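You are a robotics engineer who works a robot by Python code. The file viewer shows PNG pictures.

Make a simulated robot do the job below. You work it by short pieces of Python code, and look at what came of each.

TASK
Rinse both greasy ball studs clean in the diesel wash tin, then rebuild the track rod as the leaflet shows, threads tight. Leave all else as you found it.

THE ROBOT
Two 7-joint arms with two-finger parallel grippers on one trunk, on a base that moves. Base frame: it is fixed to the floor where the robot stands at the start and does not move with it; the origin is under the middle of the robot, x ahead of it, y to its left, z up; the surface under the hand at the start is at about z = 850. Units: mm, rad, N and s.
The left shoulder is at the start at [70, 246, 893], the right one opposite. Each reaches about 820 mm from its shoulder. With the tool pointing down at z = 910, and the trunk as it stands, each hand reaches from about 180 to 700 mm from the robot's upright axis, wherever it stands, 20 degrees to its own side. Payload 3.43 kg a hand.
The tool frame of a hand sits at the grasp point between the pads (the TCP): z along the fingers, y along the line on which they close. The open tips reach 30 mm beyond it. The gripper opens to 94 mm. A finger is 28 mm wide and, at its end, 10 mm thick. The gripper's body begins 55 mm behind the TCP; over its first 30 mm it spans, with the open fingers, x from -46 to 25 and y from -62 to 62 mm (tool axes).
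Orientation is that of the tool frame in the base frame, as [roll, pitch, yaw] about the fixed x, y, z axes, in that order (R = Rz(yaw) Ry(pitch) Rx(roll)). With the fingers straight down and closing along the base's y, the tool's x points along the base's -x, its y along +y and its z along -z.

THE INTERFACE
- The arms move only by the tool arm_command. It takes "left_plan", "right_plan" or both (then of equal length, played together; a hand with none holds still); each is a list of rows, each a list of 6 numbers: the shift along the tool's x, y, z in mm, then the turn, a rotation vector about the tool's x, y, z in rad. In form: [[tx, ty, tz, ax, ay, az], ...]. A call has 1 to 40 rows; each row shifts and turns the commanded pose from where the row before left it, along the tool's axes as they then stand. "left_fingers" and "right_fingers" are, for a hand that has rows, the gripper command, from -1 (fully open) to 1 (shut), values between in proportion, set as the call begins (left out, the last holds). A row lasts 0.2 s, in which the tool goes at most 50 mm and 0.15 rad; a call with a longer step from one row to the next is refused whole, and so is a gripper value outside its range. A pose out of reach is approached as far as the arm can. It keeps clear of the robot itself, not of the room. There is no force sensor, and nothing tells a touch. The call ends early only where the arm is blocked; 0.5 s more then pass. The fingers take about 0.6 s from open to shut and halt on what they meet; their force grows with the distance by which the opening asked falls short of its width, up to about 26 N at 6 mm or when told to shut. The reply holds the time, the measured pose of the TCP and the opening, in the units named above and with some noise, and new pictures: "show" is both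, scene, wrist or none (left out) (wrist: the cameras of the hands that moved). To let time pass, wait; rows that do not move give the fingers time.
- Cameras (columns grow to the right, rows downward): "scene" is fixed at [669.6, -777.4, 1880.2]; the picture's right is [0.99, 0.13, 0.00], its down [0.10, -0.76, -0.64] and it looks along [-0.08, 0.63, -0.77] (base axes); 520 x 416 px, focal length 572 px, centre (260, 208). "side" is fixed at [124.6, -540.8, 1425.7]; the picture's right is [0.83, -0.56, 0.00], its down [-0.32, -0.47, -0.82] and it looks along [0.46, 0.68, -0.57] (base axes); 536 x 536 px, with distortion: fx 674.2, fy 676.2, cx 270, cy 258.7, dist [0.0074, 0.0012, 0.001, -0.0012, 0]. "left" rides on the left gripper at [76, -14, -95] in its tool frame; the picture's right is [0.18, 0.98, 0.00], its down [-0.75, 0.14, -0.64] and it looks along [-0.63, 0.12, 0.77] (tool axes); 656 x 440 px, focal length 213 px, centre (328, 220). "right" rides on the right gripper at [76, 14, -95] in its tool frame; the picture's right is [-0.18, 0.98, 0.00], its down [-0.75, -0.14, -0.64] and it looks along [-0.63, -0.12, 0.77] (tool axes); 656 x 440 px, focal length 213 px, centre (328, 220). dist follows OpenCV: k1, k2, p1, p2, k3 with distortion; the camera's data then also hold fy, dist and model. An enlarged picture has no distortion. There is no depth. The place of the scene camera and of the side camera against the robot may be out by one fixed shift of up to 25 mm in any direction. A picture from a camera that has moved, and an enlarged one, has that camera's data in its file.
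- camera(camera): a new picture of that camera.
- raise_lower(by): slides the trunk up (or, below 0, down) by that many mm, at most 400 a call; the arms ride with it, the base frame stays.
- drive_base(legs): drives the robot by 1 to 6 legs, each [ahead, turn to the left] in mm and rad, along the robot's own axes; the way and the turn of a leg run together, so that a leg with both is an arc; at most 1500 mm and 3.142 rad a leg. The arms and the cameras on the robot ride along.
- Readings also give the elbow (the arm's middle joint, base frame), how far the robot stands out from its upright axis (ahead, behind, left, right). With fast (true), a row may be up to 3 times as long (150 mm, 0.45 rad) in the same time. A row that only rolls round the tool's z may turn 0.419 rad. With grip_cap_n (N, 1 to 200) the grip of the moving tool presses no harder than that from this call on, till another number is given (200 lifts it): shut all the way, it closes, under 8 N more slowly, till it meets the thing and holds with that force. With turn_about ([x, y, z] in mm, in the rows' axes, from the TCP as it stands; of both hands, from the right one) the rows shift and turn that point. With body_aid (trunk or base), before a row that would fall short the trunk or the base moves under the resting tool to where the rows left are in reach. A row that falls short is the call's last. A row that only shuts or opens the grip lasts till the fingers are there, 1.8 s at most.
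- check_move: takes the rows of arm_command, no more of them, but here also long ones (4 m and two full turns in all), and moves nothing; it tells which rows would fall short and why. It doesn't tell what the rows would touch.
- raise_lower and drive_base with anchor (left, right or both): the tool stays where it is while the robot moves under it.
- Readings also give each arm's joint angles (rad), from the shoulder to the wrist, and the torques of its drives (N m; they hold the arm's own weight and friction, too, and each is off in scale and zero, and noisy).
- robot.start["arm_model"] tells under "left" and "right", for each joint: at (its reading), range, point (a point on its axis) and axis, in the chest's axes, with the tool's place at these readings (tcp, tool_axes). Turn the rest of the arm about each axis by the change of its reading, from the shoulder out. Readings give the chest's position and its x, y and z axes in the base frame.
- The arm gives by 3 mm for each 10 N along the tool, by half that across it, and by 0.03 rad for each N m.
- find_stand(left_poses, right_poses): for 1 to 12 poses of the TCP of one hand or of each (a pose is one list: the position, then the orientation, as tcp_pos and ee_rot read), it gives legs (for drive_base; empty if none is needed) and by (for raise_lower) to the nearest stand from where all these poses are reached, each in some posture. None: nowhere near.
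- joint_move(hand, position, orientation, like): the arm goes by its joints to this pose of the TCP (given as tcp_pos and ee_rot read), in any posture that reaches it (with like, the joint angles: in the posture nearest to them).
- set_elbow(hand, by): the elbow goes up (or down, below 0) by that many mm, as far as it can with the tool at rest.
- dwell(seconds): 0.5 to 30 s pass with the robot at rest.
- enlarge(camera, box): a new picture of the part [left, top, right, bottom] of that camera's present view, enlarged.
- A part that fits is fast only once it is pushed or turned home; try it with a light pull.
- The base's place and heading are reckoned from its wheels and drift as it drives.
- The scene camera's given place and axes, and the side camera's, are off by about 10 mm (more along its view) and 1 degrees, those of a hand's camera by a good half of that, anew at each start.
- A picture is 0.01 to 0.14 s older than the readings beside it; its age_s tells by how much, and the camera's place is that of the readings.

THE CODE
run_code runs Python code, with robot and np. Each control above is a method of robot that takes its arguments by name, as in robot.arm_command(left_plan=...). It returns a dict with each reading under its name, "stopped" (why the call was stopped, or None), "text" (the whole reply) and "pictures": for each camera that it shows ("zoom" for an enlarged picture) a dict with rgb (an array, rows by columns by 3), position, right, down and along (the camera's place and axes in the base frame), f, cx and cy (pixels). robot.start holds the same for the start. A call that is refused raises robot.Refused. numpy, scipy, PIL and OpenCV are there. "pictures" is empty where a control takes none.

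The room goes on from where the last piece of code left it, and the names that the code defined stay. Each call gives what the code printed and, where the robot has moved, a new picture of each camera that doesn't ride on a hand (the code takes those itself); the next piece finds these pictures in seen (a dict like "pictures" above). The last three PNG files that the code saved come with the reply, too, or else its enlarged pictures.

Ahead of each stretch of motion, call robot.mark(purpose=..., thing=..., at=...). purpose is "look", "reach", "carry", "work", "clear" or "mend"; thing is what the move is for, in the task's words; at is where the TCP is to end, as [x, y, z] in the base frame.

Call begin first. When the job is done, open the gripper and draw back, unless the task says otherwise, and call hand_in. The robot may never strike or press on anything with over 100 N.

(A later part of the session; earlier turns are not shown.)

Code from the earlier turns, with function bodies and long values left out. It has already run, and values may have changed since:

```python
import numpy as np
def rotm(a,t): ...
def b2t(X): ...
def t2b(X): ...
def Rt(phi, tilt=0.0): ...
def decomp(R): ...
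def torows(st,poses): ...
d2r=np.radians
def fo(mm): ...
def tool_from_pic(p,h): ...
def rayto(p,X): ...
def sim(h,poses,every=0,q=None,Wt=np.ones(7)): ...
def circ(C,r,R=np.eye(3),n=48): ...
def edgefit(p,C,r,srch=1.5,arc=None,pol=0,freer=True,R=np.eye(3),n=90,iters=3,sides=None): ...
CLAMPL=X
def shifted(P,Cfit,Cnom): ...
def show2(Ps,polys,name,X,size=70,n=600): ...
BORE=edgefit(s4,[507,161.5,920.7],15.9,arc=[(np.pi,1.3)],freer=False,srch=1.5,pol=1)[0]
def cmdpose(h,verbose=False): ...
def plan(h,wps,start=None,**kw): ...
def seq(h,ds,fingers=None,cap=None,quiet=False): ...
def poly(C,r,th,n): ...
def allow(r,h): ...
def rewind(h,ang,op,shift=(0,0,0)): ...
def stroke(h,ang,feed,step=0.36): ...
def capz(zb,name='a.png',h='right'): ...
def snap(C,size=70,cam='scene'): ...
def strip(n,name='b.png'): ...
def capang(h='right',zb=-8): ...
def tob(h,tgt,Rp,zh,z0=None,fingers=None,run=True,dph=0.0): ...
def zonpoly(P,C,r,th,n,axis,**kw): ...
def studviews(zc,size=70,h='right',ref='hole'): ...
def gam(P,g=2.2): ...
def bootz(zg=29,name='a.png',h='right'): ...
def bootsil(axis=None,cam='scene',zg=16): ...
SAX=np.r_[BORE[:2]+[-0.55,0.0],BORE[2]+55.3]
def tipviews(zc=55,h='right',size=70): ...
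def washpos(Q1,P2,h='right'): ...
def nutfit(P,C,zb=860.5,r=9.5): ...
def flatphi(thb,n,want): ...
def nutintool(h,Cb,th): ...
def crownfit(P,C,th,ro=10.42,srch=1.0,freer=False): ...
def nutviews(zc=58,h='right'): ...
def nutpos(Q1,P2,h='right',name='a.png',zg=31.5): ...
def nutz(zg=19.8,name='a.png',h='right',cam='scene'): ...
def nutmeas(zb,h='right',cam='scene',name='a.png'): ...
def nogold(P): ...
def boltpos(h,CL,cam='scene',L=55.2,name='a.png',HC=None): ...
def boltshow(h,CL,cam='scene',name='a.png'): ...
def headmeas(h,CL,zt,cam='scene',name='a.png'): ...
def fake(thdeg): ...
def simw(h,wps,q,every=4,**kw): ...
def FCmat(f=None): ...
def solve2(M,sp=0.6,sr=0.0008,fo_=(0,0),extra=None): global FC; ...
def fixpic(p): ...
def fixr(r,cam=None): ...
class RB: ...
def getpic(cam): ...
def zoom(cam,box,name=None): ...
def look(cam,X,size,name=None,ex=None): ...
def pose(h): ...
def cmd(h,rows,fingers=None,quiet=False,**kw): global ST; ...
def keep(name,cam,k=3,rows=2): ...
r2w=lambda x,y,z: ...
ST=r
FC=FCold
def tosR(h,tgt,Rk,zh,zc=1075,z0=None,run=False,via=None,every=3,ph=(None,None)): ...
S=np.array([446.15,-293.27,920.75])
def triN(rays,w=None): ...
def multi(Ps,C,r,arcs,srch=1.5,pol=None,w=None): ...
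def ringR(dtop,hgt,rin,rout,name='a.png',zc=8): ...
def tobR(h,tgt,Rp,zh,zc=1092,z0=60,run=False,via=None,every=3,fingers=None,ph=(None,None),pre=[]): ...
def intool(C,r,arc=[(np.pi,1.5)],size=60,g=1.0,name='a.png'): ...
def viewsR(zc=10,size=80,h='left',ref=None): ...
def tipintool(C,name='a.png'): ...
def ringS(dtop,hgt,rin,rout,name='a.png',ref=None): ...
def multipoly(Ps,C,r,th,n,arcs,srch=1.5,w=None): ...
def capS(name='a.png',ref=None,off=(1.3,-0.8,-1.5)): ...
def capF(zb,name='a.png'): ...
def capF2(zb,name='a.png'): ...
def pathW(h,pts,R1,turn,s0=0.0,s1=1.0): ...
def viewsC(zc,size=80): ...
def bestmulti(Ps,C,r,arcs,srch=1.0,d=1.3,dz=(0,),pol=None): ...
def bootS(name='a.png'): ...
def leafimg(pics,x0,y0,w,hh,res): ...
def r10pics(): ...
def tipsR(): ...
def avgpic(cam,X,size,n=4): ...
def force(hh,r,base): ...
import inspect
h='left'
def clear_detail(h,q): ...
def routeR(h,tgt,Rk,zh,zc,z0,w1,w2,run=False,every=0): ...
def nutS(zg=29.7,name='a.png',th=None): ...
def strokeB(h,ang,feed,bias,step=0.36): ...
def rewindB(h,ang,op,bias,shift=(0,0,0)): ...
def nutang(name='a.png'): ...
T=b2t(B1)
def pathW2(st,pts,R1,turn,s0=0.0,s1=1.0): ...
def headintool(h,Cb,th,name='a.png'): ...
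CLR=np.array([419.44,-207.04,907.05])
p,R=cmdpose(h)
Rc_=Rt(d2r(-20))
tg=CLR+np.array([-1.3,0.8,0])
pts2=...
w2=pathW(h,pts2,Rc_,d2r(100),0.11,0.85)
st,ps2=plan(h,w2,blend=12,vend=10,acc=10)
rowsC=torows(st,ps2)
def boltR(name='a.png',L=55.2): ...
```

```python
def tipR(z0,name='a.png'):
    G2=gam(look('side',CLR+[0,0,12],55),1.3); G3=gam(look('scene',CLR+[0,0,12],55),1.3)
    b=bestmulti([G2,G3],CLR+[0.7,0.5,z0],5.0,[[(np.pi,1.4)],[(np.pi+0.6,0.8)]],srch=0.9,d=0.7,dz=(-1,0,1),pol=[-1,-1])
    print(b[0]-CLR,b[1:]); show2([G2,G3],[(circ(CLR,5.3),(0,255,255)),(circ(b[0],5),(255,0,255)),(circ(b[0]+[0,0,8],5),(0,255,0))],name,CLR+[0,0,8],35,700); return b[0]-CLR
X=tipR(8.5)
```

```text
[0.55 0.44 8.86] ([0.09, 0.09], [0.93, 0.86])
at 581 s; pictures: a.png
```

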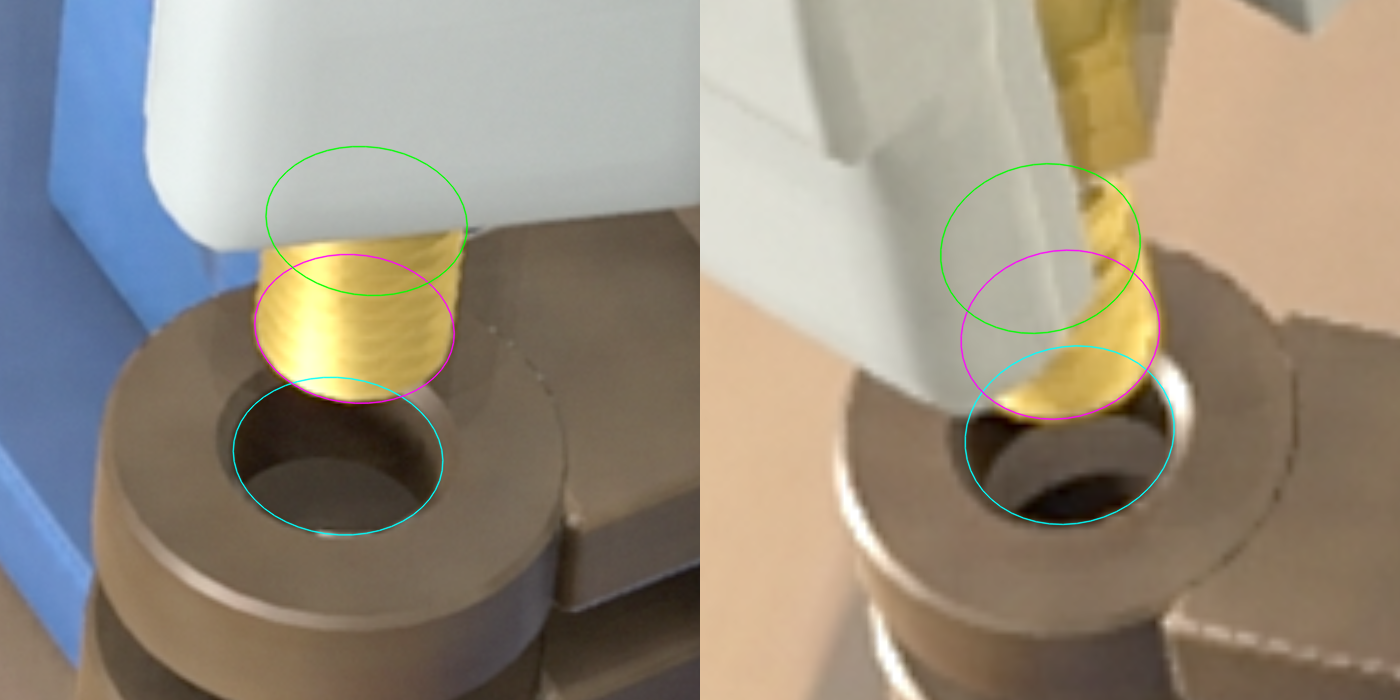

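```python
base=np.array(ST[h+'_joint torques'])
seq(h,[[-0.6,-0.45,-2.5],[0,0,-4],[0,0,-3.5],[0,0,-2.5]])
print(force(h,ST,base)); cmdpose(h,True); print(pose(h)[0]-CLR)
boltshow(h,CLR,'side');
```

```text
t=581.8 left p=[ 418.37 -207.18  958.94] tab=[  46.4 -127.4  958.9] phi=-20.1 tilt=[ 0.09 -0.12] open=15.9 q=[ 2.52 -0.15  0.62  2.38 -0.91 -0.34  2.18] psi=15 clr=(112, 415) chestz=1248.52 tq=[ 9.72  3.93  1.65 -2.73 -0.17  0.01  0.04] stop=None
(array([ 0.5, -0.5,  0.2]), array([0.6, 0.7, 2.2]), 1.5)
actual-cmd [ 0.26 -0.65 -0.22] [ 0.88 -1.22 -1.47]
[-1.44 -0.3  52.1 ]
at 582 s; pictures: scene, side, a.png
```

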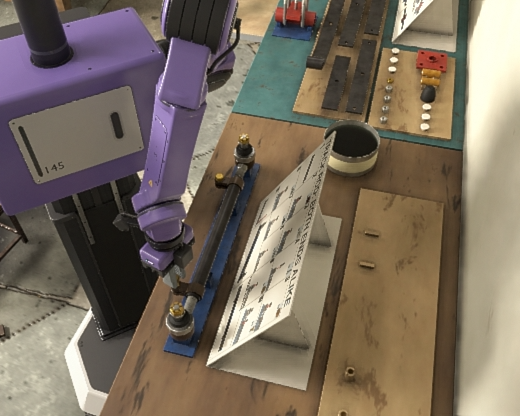

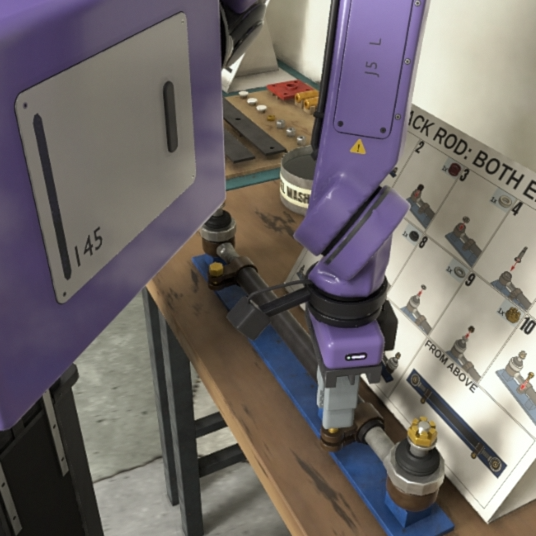

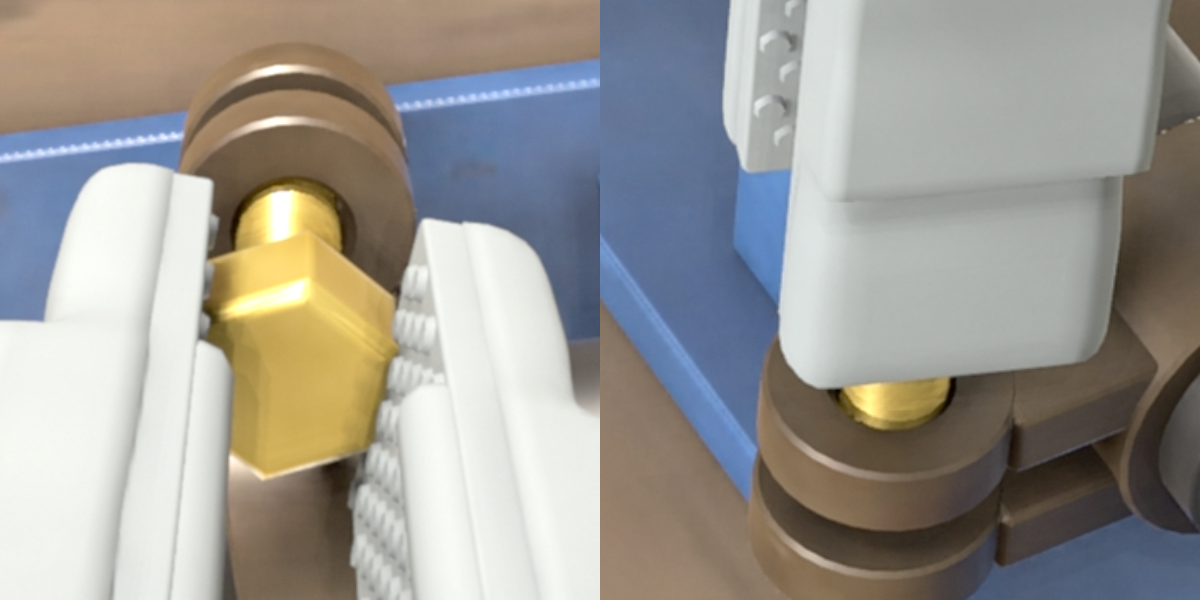

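```python
seq(h,[[0.1,0.6,-2.5],[0,0,-4],[0,0,-3.5],[0,0,-2]])
print(force(h,ST,base)); cmdpose(h,True); print(pose(h)[0]-CLR)
if abs(force(h,ST,base)[0][2])<5:
    seq(h,[[0,0,-1.8],[0,0,-1.2]]); print(force(h,ST,base)); cmdpose(h,True); print(pose(h)[0]-CLR)
headmeas(h,CLR,14.3,'scene')
```

```text
t=583.1 left p=[ 418.88 -203.79  946.64] tab=[  46.5 -124.   946.6] phi=-20.1 tilt=[-0.04 -0.12] open=15.9 q=[ 2.5  -0.21  0.6   2.36 -0.94 -0.28  2.19] psi=12 clr=(105, 427) chestz=1248.52 tq=[10.36  4.09  1.93 -2.87 -0.2   0.19  0.11] stop=None
(array([-0.1, -1. ,  1.6]), array([0.6, 0.7, 2.3]), 1.7)
actual-cmd [ 0.8   0.33 -0.67] [-0.01 -1.24 -0.81]
[-0.64  1.66 39.51]
t=583.8 left p=[ 418.88 -203.69  946.64] tab=[  46.5 -123.9  946.6] phi=-20.1 tilt=[-0.04 -0.12] open=15.9 q=[ 2.5  -0.21  0.6   2.37 -0.94 -0.27  2.19] psi=12 clr=(105, 428) chestz=1248.72 tq=[ 8.11  3.23  1.58 -1.06 -0.06  0.22  0.08] stop=None
(array([-1. ,  1.3, -5.3]), array([0.6, 0.7, 2.3]), 2.9)
actual-cmd [0.41 0.3  1.96] [-0.01 -1.02 -0.6 ]
[-0.91  1.91 39.41]
head top [-0.25 -0.1  16.48] 0.45 | head-tcp [ -0.4   -0.08 -22.63] 0.95 angle vs hand -0.1 abs 3.3 | tcp [-0.91  1.91 39.41] cmd [-1.32  1.61 37.45]
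at 584 s; pictures: scene, side, a.png
```

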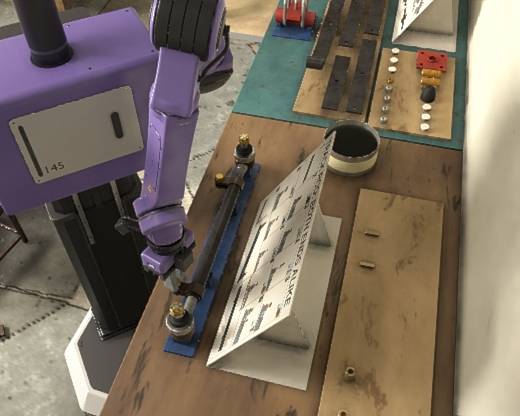

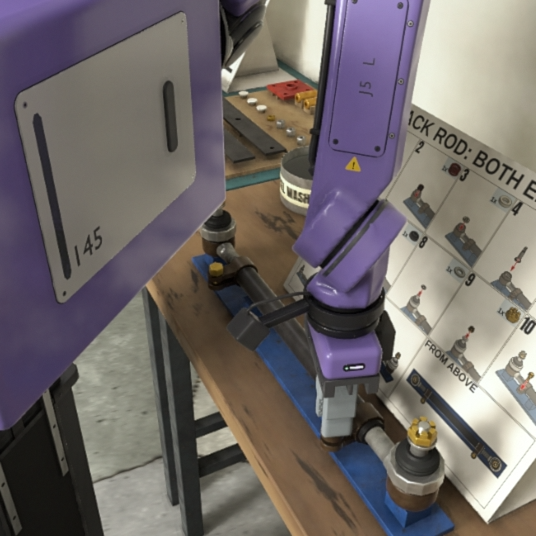

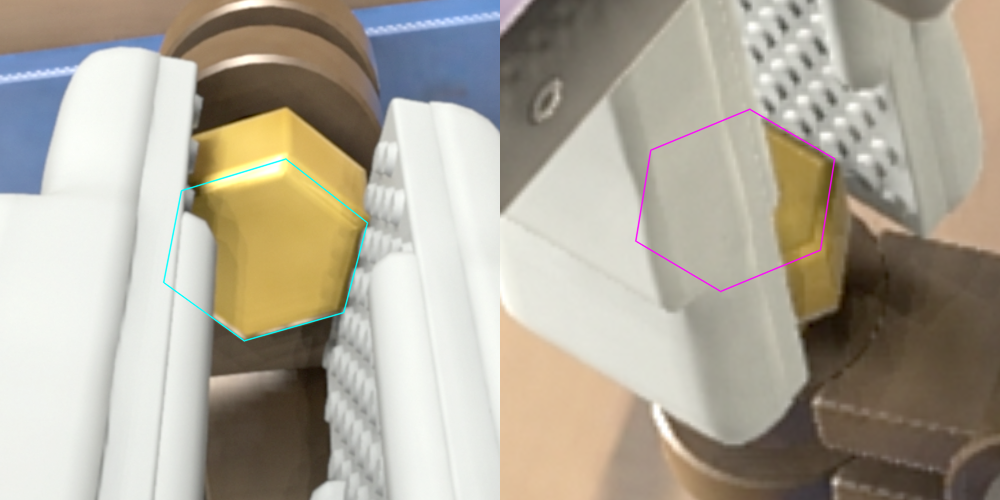

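```python
p,R=cmdpose(h); q=sim(h,[(p,R@rotm([0,0,1],a)) for a in np.linspace(0,d2r(300),16)],5)
robot.mark(purpose='work',thing='clamp bolt (right end)',at=[float(p[0]),float(p[1]),float(CLR[2]+34)])
r=stroke(h,d2r(300),1.0); cmdpose(h,True); print(allow(ST,h))
headmeas(h,CLR,14.0,'side')
```

```text
sim 0 [  46. -126.  945.] psi 12 [ 2.5  -0.22  0.59  2.37 -0.94 -0.26  2.19] (104, 430) err 0.0
  sim 5 [  46. -126.  945.] psi 35 [ 2.27  0.09  0.68  2.37 -1.32 -0.65  0.84] (86, 329) err 0.0
  sim 10 [  46. -126.  945.] psi 49 [ 2.11  0.27  0.76  2.37 -1.38 -0.89 -0.83] (94, 281) err 0.0
  sim 15 [  46. -126.  945.] psi 58 [ 1.99  0.38  0.84  2.37 -1.4  -1.06 -2.54] (94, 254) err 0.0
  worst clear [82, 254] limit margin 0.15
t=588.1 left p=[ 417.83 -208.26  945.24] tab=[  45.9 -128.6  945.2] phi=39.9 tilt=[0.03 0.06] open=15.9 q=[ 2.    0.38  0.84  2.36 -1.4  -1.05 -2.55] psi=58 clr=(94, 255) chestz=1247.12 tq=[10.25  0.01  5.15 -0.39 -0.18  0.13 -0.05] stop=None
actual-cmd [ 0.14 -1.15  1.33] [-0.38  2.6   1.9 ]
[0.524, -5.585]
head top [ 0.09 -0.08 14.8 ] 0.7 | head-tcp [ -0.02  -0.46 -22.91] 0.76 angle vs hand 1.7 abs 5.2 | tcp [-1.21  0.15 38.01] cmd [-1.35  1.3  36.69]
at 588 s; pictures: scene, side, a.png
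```

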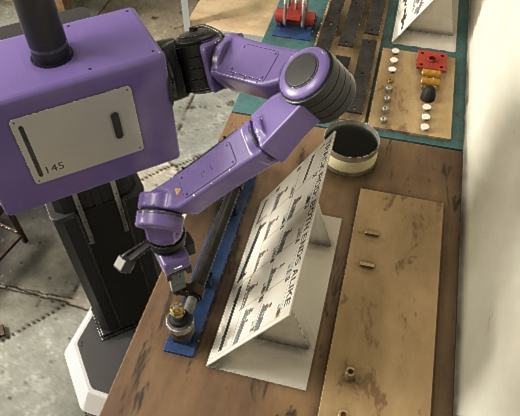

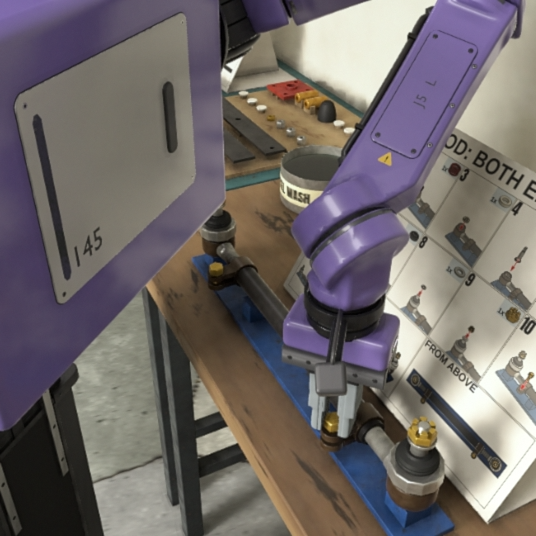

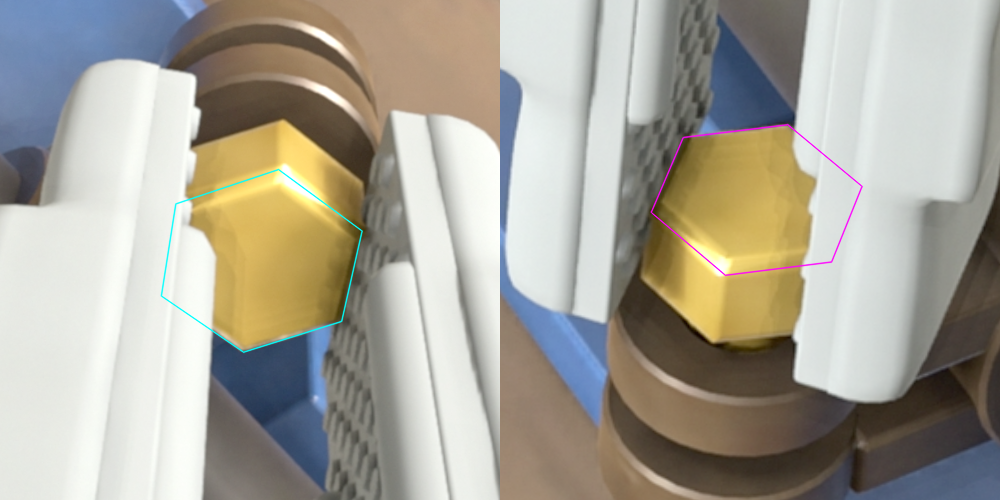

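```python
BIAS=np.array([0.3,0.0,0.3])
r=rewindB(h,d2r(300),26,BIAS,shift=(0.2,-0.2,3.2)); cmdpose(h,True); print(allow(ST,h))
headmeas(h,CLR,14.8,'scene')
```

```text
t=592.1 left p=[ 420.08 -206.73  947.04] tab=[  48.  -126.8  947. ] phi=-19.8 tilt=[0.09 0.11] open=26.1 q=[ 2.52 -0.23  0.59  2.36 -0.82 -0.26  2.08] psi=11 clr=(105, 435) chestz=1247.12 tq=[ 9.59  4.35  1.54 -2.03 -0.03 -0.17  0.  ] stop=None
actual-cmd [ 0.33 -1.6  -0.34] [1.81 2.21 2.97]
[5.76, -0.175]
head top [ 0.4   0.16 14.07] 0.7 | head-tcp [ -0.82   0.8  -25.5 ] 1.0 angle vs hand 0.1 abs 3.7 | tcp [-0.39 -0.65 39.87] cmd [-0.73  0.95 40.2 ]
at 592 s; pictures: scene, side, a.png
```

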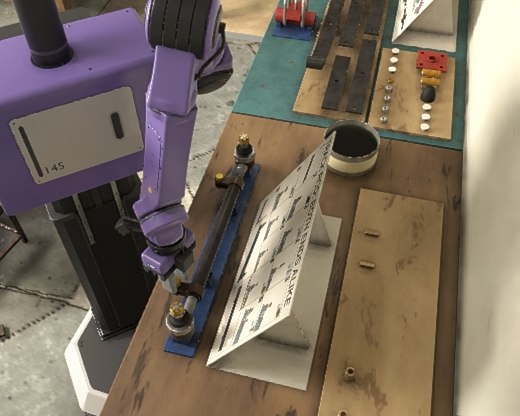

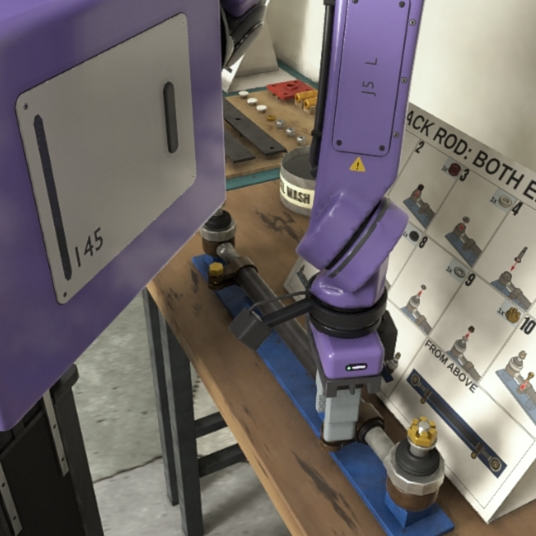

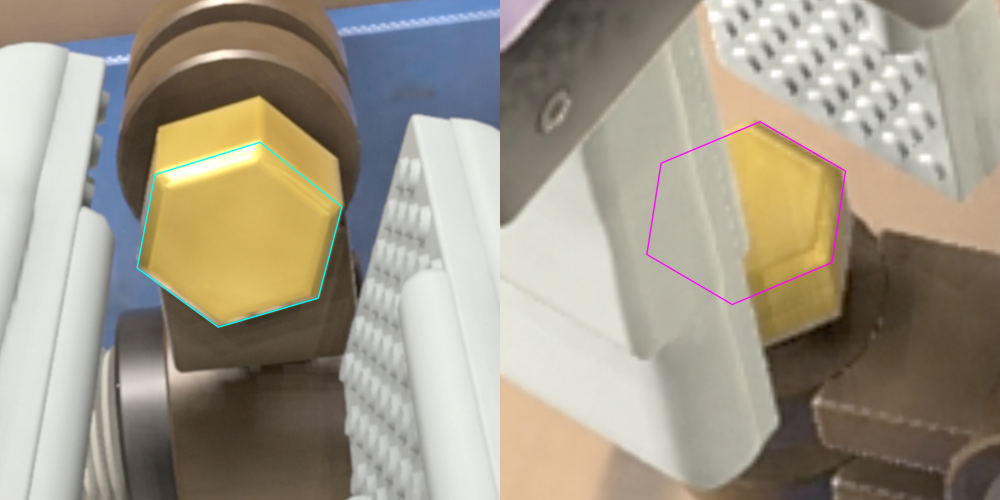

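```python
r=strokeB(h,d2r(300),1.25,BIAS); cmdpose(h,True)
headmeas(h,CLR,13.2,'side','b.png')
BIAS=np.array([-0.2,0.6,0.3])
r=rewindB(h,d2r(300),26,BIAS); cmdpose(h,True); print(allow(ST,h))
headmeas(h,CLR,13.2,'scene')
```

```text
t=596.8 left p=[ 418.26 -207.37  945.64] tab=[  46.3 -127.6  945.6] phi=39.8 tilt=[ 0.09 -0.11] open=15.8 q=[ 2.    0.38  0.84  2.36 -1.38 -1.06 -2.55] psi=58 clr=(95, 255) chestz=1249.02 tq=[10.35 -0.35  6.44 -1.29 -0.42  0.36 -0.01] stop=None
actual-cmd [-0.27 -0.62  0.81] [ 1.68 -0.26 -1.21]
head top [-0.13  0.12 13.25] 0.61 | head-tcp [ -0.08  -0.42 -25.91] 0.79 angle vs hand 2.5 abs 6.0 | tcp [-1.3   0.26 39.47] cmd [-1.02  0.88 38.66]
t=600.5 left p=[ 417.79 -206.66  944.74] tab=[  45.7 -127.   944.7] phi=-19.6 tilt=[-0.04 -0.06] open=26.0 q=[ 2.51 -0.23  0.59  2.36 -0.89 -0.26  2.16] psi=11 clr=(105, 432) chestz=1247.82 tq=[ 9.49  3.62  1.07 -2.6  -0.14 -0.03  0.03] stop=None
actual-cmd [-0.19 -1.   -0.94] [-0.23 -0.12  6.95]
[5.76, -0.175]
head top [ 0.43  0.17 12.85] 0.6 | head-tcp [ -0.51   0.13 -24.76] 1.0 angle vs hand -0.0 abs 3.8 | tcp [-1.48  0.32 37.91] cmd [-1.29  1.31 38.85]
at 601 s; pictures: scene, side, b.png, a.png
```

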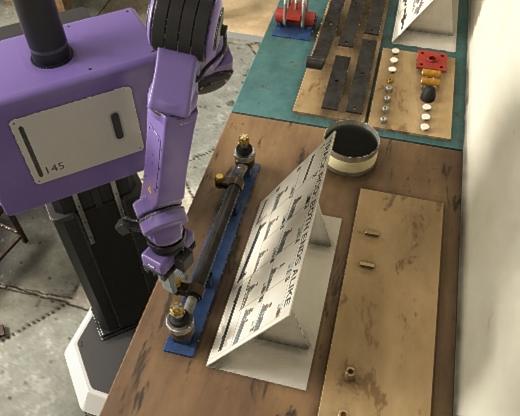

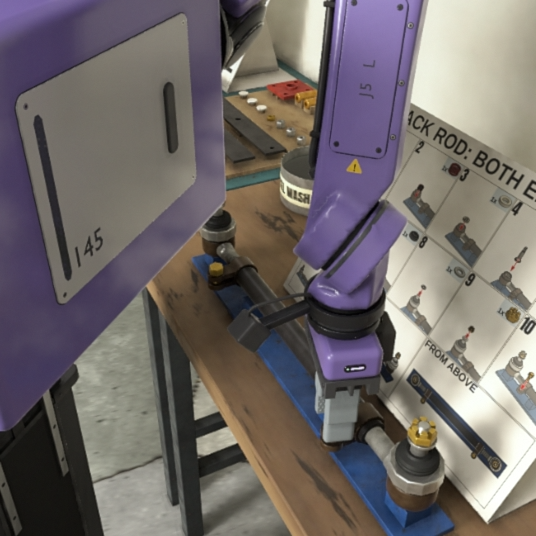

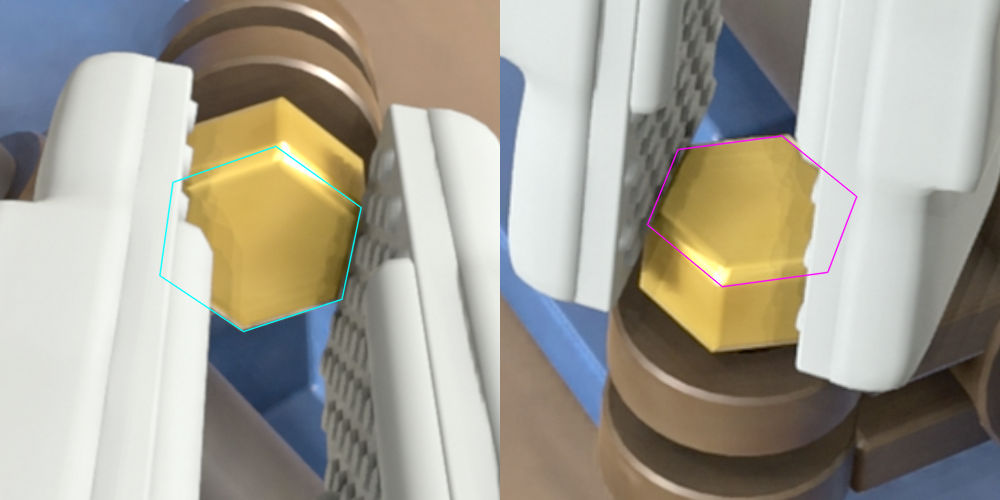

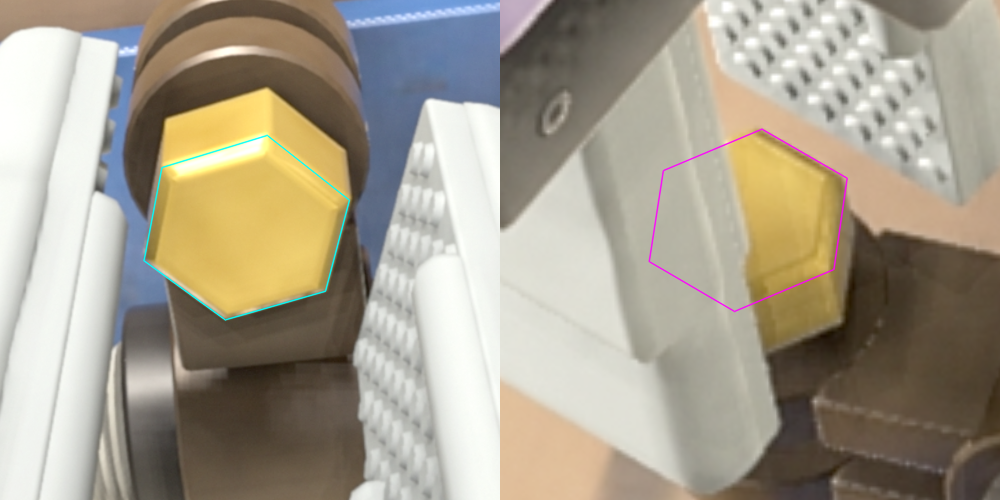

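```python
r=strokeB(h,d2r(300),1.25,BIAS); print(pose(h)[0]-CLR)
assert not r['stopped']
r=rewindB(h,d2r(300),26,BIAS); z,dd,ang=headmeas(h,CLR,11.7,'scene','b.png')
assert not r['stopped'] and abs(ang)<6 and np.linalg.norm(dd[:2]-[-0.4,-0.1])<1.6
r=strokeB(h,d2r(300),1.25,BIAS); cmdpose(h,True)
headmeas(h,CLR,10.7,'side','c.png')
assert not r['stopped']
r=rewindB(h,d2r(300),26,BIAS); cmdpose(h,True); print(allow(ST,h))
headmeas(h,CLR,10.4,'scene')
```

```text
t=605.2 left p=[ 419.02 -205.6   943.94] tab=[  46.8 -125.8  943.9] phi=39.6 tilt=[-0.15  0.06] open=15.7 q=[ 1.99  0.37  0.84  2.36 -1.41 -1.06 -2.54] psi=58 clr=(93, 254) chestz=1249.42 tq=[11.32  0.5   7.47 -0.4  -0.28  0.38 -0.02] stop=None
[-0.67  0.97 36.95]
t=609.0 left p=[ 418.02 -205.57  944.44] tab=[  45.8 -125.9  944.4] phi=-19.7 tilt=[ 0.03 -0.06] open=26.1 q=[ 2.5  -0.23  0.59  2.37 -0.95 -0.26  2.21] psi=12 clr=(104, 429) chestz=1249.12 tq=[ 8.84  4.42  1.23 -2.07 -0.19 -0.19 -0.02] stop=None
head top [ 0.4   0.16 11.58] 0.77 | head-tcp [  0.63  -1.19 -25.78] 0.97 angle vs hand -0.5 abs 3.2 | tcp [-1.37  1.87 37.66] cmd [-1.24  1.39 37.54]
t=613.7 left p=[ 418.58 -206.88  943.34] tab=[  46.5 -127.1  943.3] phi=40.0 tilt=[-0.1   0.12] open=16.0 q=[ 1.99  0.37  0.84  2.36 -1.41 -1.05 -2.54] psi=58 clr=(93, 254) chestz=1249.32 tq=[10.58  0.07  5.73 -0.59 -0.02 -0.13 -0.07] stop=None
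actual-cmd [-0.11 -0.72  0.39] [-3.09  1.78  0.53]
head top [-0.22  0.2  10.98] 0.72 | head-tcp [  0.66   0.08 -25.12] 0.79 angle vs hand 0.6 abs 4.1 | tcp [-1.14  0.03 36.4 ] cmd [-1.03  0.75 36.01]
t=617.8 left p=[ 417.59 -206.55  942.64] tab=[  45.5 -126.9  942.6] phi=-19.7 tilt=[-0.04  0.11] open=25.9 q=[ 2.48 -0.21  0.59  2.36 -0.98 -0.28  2.24] psi=13 clr=(104, 424) chestz=1248.82 tq=[ 9.76  4.29  1.4  -1.87 -0.19 -0.06 -0.02] stop=None
actual-cmd [-0.63 -1.01  0.14] [-0.22  1.42  5.74]
[5.76, -0.349]
head top [ 0.49  0.2  10.16] 0.71 | head-tcp [  0.57  -0.09 -25.96] 1.0 angle vs hand -0.2 abs 3.6 | tcp [-1.92  0.25 36.42] cmd [-1.28  1.26 36.28]
at 618 s; pictures: scene, side, b.png, c.png, a.png
```

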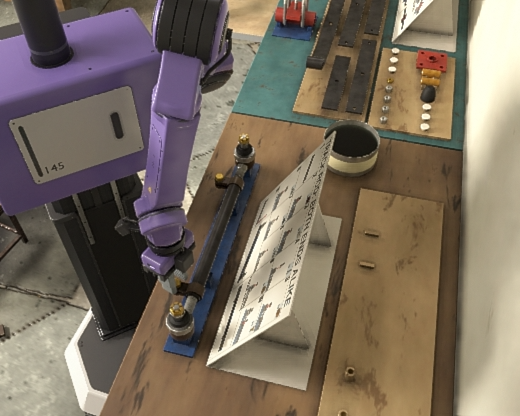

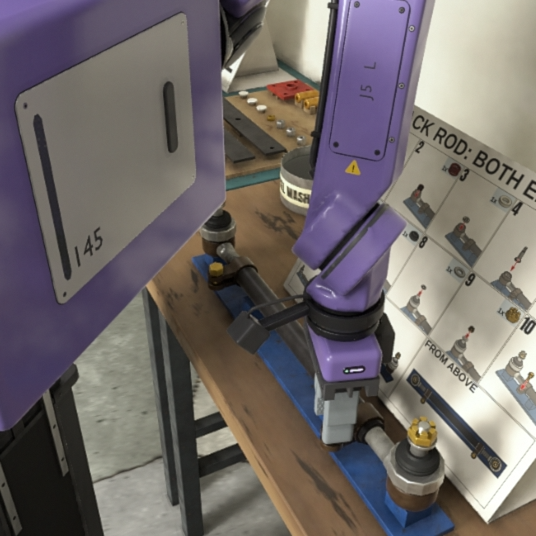

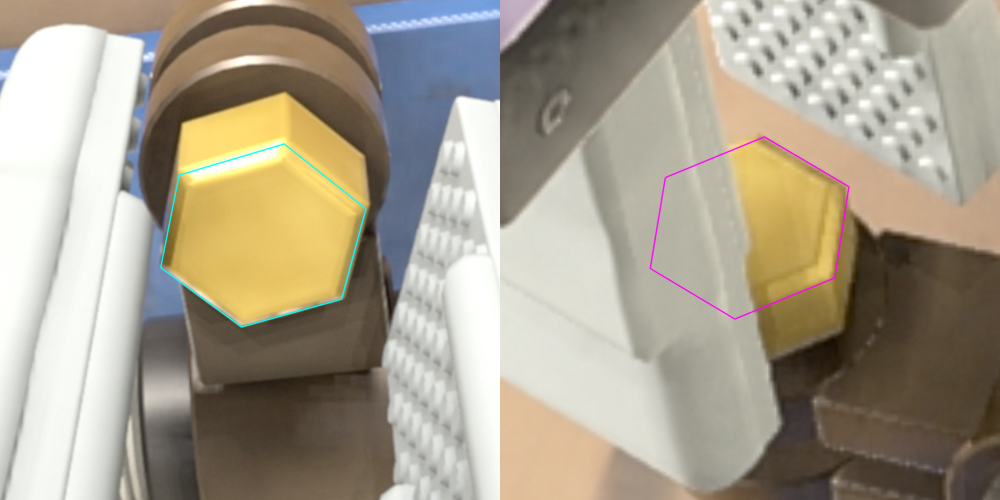

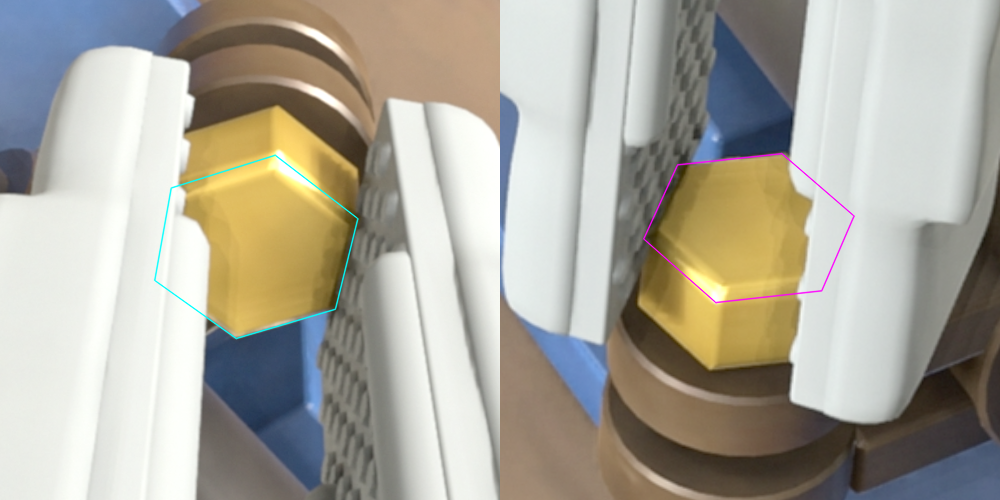

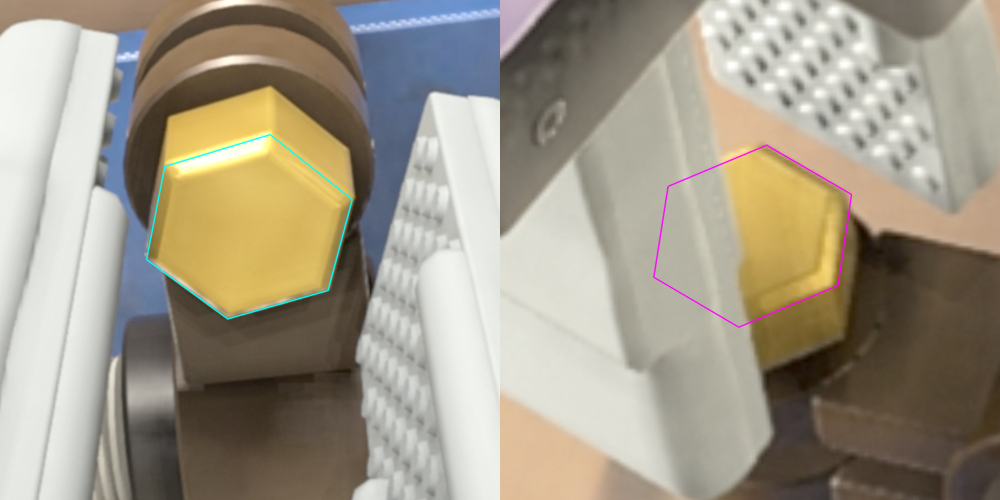

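```python
r=strokeB(h,d2r(255),1.0,BIAS); cmdpose(h,True); print(allow(ST,h))
headmeas(h,CLR,9.5,'side')
```

```text
t=622.2 left p=[ 418.3  -206.27  942.54] tab=[  46.2 -126.5  942.5] phi=85.7 tilt=[-0.04  0.  ] open=17.5 q=[ 2.03  0.33  0.81  2.36 -1.4  -0.99 -1.75] psi=54 clr=(80, 263) chestz=1249.62 tq=[10.16 -0.83  6.56 -0.75 -0.37  0.29 -0.26] stop=None
actual-cmd [0.69 0.34 0.77] [-0.19 -0.82 10.39]
[1.222, -4.887]
head top [-0.05  0.05  9.91] 0.47 | head-tcp [ -0.07  -1.19 -25.57] 0.92 angle vs hand 12.6 abs 1.6 | tcp [-0.42  0.95 35.78] cmd [-1.11  0.61 35.01]
at 622 s; pictures: scene, side, a.png
```

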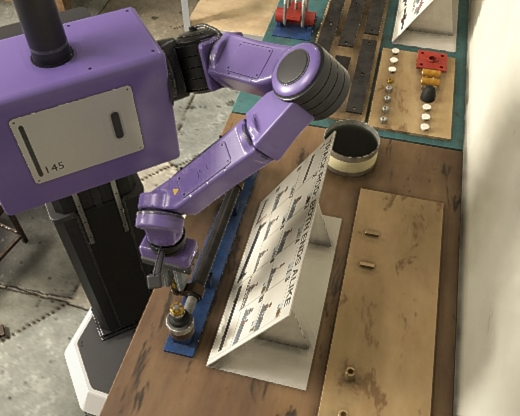

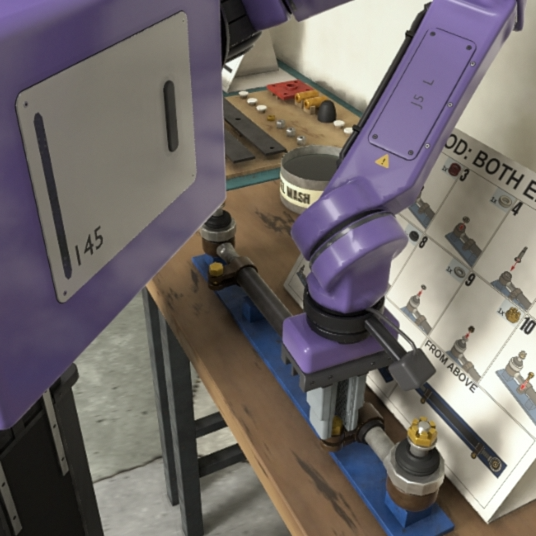

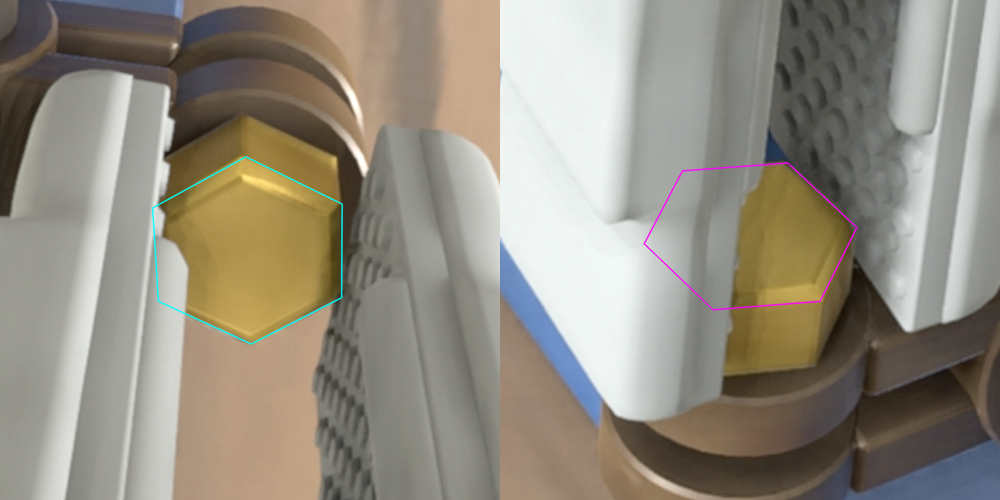

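```python
r=cmd(h,[[0,0,0,0,0,0],[0,0,0,0,0,-0.12],[0,0,0,0,0,-0.11]],fo(24)); headmeas(h,CLR,9.5,'side','b.png')
r=cmd(h,[[0,0,0,0,0,0],[0,0,0,0,0,0.08],[0,0,0,0,0,0.09],[0,0,0,0,0,0.07]],1); cmdpose(h,True)
headmeas(h,CLR,9.5,'side')
```

```text
t=623.5 left p=[ 417.97 -207.27  941.34] tab=[  46.  -127.6  941.3] phi=98.3 tilt=[-0.15  0.06] open=24.7 q=[ 2.05  0.31  0.79  2.36 -1.4  -0.96 -1.54] psi=53 clr=(81, 269) chestz=1249.62 tq=[11.47  0.01  5.35 -1.18 -0.06 -0.03  0.01] stop=None
head top [-0.69  0.64 11.08] 0.68 | head-tcp [  1.11  -1.56 -23.43] 1.0 angle vs hand 0.6 abs 2.4 | tcp [-1.6   0.1  34.81] cmd [-1.13  0.56 34.96]
t=624.9 left p=[ 420.51 -205.84  941.24] tab=[  48.3 -125.9  941.2] phi=85.3 tilt=[0.02 0.  ] open=17.5 q=[ 2.04  0.33  0.81  2.36 -1.4  -0.99 -1.76] psi=54 clr=(80, 263) chestz=1248.92 tq=[11.09 -0.37  6.05 -0.75 -0.31 -0.17 -0.27] stop=None
actual-cmd [ 0.91  0.34 -0.15] [-0.48  0.48 13.41]
head top [-0.02  0.02 10.09] 0.46 | head-tcp [ -0.07  -1.63 -24.39] 0.9 angle vs hand 12.6 abs 1.2 | tcp [-0.13  0.88 34.78] cmd [-1.04  0.53 34.92]
at 625 s; pictures: scene, side, b.png, a.png
```

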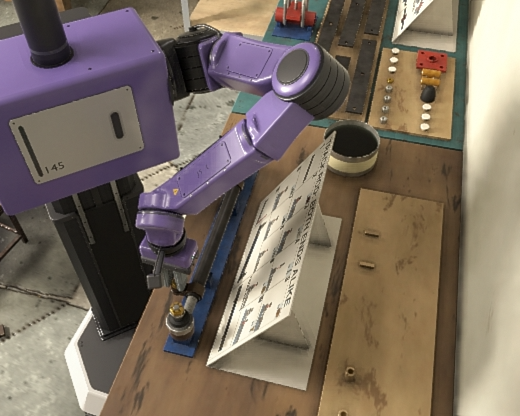

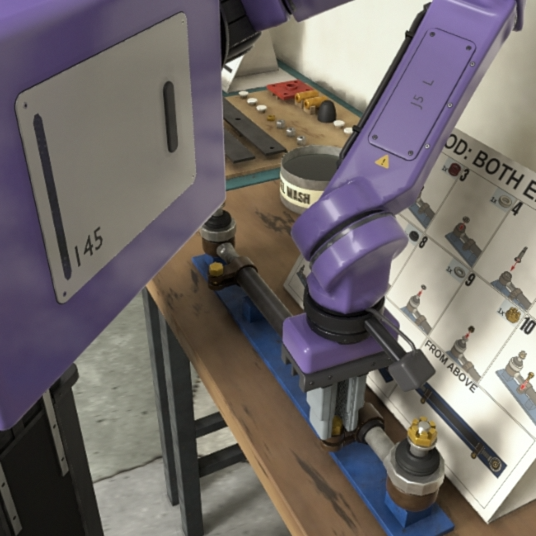

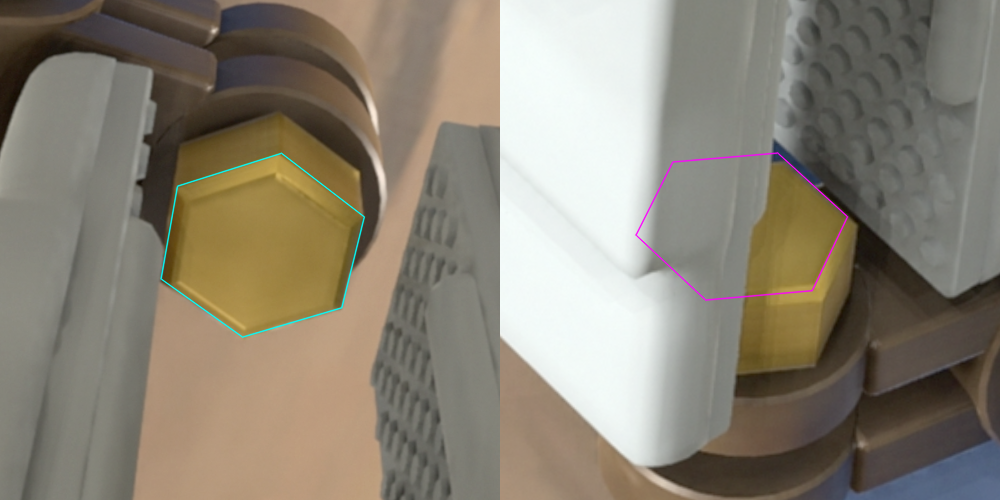

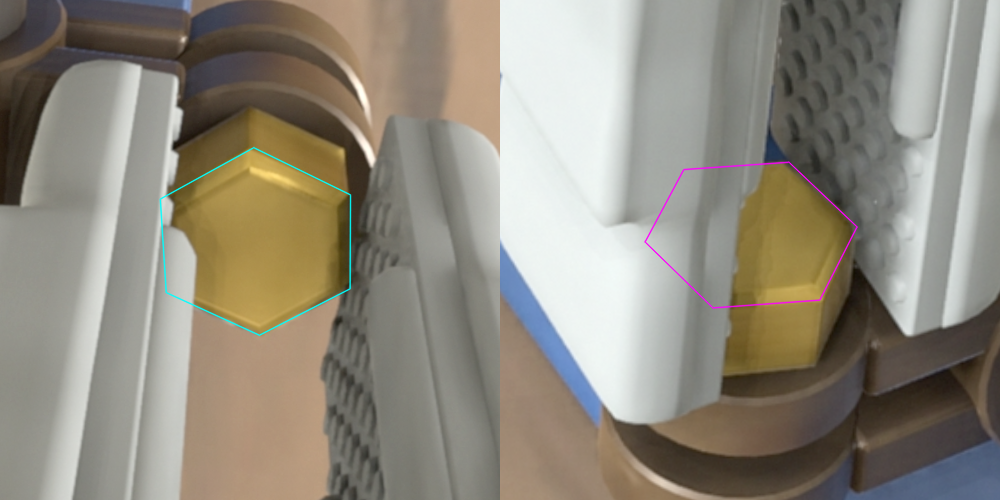

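```python
print(b2t(BORE),b2t(SAX),b2t(CLAMPL),b2t(S),BORE,SAX)
print(ST['text'][:3000])
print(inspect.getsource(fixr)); print(FC)
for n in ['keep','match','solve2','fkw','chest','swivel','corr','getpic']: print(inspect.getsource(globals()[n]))
```

```text
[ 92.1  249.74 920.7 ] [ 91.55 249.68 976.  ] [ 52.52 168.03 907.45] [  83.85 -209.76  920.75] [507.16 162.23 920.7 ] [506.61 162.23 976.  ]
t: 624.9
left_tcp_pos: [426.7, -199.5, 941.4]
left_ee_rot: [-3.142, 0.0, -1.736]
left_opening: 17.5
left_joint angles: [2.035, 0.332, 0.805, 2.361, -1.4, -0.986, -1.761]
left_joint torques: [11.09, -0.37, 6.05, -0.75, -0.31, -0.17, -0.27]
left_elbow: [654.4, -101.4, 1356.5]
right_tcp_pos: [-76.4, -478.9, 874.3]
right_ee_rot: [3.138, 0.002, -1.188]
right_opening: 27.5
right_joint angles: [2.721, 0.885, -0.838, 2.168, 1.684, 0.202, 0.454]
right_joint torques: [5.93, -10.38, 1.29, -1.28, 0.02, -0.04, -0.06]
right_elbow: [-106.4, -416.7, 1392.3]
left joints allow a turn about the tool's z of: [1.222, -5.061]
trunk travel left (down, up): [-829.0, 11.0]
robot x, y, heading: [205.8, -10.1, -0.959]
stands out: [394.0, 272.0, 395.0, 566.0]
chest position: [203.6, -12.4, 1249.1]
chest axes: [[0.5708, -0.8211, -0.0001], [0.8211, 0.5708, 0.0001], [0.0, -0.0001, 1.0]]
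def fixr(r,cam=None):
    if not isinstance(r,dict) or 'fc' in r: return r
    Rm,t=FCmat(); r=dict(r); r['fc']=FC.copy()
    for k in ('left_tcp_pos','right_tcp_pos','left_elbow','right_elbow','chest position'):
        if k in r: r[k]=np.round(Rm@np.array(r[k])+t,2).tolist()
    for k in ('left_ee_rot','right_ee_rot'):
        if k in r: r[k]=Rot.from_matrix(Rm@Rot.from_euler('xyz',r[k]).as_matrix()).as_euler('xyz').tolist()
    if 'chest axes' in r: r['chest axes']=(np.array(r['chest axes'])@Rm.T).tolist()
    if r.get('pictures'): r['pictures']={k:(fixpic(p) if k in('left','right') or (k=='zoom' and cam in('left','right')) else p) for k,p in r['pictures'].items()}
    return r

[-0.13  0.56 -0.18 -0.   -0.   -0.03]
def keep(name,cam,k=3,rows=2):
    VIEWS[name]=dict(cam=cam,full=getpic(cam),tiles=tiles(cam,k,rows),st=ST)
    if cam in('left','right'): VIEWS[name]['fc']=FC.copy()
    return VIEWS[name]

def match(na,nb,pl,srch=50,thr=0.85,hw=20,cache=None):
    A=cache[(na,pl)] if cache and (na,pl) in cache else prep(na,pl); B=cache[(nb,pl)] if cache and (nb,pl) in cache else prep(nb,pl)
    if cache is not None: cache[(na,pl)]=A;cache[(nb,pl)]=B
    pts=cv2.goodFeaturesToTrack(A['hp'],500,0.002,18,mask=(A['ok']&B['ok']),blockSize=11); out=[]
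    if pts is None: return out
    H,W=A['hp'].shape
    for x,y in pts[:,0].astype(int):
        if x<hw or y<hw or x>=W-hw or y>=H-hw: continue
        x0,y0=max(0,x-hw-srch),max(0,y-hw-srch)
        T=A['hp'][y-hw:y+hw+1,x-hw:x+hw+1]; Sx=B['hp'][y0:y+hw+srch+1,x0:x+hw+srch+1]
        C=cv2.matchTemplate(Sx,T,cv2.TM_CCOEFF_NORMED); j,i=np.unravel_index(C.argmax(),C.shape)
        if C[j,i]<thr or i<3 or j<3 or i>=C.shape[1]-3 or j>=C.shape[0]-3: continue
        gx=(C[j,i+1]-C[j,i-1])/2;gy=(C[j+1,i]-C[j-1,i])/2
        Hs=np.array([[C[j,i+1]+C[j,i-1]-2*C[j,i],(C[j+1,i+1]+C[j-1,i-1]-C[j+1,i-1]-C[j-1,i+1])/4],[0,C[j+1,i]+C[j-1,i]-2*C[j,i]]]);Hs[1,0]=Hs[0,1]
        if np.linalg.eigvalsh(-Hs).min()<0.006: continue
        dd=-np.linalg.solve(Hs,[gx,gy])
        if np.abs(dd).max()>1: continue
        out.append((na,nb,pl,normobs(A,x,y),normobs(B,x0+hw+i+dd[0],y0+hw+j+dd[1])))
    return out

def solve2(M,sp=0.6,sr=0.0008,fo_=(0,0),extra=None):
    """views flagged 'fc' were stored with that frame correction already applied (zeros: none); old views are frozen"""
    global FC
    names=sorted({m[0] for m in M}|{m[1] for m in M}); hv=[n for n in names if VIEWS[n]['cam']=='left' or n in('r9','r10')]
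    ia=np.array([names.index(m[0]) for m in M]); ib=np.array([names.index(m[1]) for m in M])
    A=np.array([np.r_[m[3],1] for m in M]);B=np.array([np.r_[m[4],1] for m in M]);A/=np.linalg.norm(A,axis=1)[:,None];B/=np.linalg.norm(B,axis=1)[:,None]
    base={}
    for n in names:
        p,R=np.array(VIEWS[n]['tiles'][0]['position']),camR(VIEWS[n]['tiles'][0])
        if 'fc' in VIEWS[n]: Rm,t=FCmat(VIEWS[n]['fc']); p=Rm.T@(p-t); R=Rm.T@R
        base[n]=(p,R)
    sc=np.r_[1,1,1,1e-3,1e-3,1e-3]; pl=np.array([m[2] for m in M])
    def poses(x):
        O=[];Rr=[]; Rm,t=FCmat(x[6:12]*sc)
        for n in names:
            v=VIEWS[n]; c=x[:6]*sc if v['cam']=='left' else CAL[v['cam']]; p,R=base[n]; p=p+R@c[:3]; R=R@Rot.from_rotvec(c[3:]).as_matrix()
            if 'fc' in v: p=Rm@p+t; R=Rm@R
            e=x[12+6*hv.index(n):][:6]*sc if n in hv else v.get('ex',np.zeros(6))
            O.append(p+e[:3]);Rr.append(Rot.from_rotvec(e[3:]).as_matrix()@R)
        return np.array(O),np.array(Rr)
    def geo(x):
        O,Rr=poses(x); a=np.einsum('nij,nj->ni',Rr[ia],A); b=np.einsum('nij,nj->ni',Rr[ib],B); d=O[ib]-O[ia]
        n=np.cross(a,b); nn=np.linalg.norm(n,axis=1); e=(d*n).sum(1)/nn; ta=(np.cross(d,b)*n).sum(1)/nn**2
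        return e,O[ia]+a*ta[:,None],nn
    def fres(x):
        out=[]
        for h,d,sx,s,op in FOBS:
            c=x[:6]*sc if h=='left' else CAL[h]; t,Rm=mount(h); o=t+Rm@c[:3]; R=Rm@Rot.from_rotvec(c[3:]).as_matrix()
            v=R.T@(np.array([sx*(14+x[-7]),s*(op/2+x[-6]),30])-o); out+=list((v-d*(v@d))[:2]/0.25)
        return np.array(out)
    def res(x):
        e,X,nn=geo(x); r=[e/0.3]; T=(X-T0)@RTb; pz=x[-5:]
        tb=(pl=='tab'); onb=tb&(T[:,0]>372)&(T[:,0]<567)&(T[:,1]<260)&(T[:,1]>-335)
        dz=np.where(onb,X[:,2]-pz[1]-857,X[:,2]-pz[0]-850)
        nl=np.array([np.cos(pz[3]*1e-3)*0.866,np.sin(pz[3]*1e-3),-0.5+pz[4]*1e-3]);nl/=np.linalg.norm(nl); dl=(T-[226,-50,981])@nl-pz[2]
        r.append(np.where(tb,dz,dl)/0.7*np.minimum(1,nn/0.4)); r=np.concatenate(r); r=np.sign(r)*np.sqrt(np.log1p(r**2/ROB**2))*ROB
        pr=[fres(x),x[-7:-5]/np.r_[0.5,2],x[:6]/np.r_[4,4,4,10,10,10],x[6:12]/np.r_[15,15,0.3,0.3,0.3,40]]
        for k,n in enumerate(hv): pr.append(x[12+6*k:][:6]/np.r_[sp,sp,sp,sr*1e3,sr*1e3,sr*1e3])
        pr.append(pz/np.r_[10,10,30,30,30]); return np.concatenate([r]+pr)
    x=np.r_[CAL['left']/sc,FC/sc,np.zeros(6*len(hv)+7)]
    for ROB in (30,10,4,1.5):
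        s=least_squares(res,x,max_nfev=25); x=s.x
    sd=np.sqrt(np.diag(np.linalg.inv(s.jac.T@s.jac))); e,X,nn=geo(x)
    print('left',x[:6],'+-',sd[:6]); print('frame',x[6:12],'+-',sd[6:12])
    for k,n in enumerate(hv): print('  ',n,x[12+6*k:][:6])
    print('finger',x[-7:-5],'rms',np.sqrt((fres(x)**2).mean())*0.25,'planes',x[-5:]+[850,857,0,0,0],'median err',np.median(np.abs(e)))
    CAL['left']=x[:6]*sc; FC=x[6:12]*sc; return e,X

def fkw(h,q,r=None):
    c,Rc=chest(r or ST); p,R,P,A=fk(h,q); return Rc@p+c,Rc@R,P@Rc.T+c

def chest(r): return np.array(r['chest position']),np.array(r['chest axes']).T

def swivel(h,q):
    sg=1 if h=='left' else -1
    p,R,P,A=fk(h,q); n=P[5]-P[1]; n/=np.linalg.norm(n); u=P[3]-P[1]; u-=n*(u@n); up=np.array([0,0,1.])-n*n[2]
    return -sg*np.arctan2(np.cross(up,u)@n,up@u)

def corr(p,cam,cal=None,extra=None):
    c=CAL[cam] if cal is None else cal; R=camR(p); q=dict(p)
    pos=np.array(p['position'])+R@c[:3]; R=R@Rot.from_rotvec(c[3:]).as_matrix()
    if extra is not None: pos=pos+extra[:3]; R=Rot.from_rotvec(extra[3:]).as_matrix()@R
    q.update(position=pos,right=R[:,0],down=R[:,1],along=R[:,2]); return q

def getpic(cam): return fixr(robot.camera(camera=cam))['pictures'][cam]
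at 625 s; pictures: none, as the robot has not moved
```

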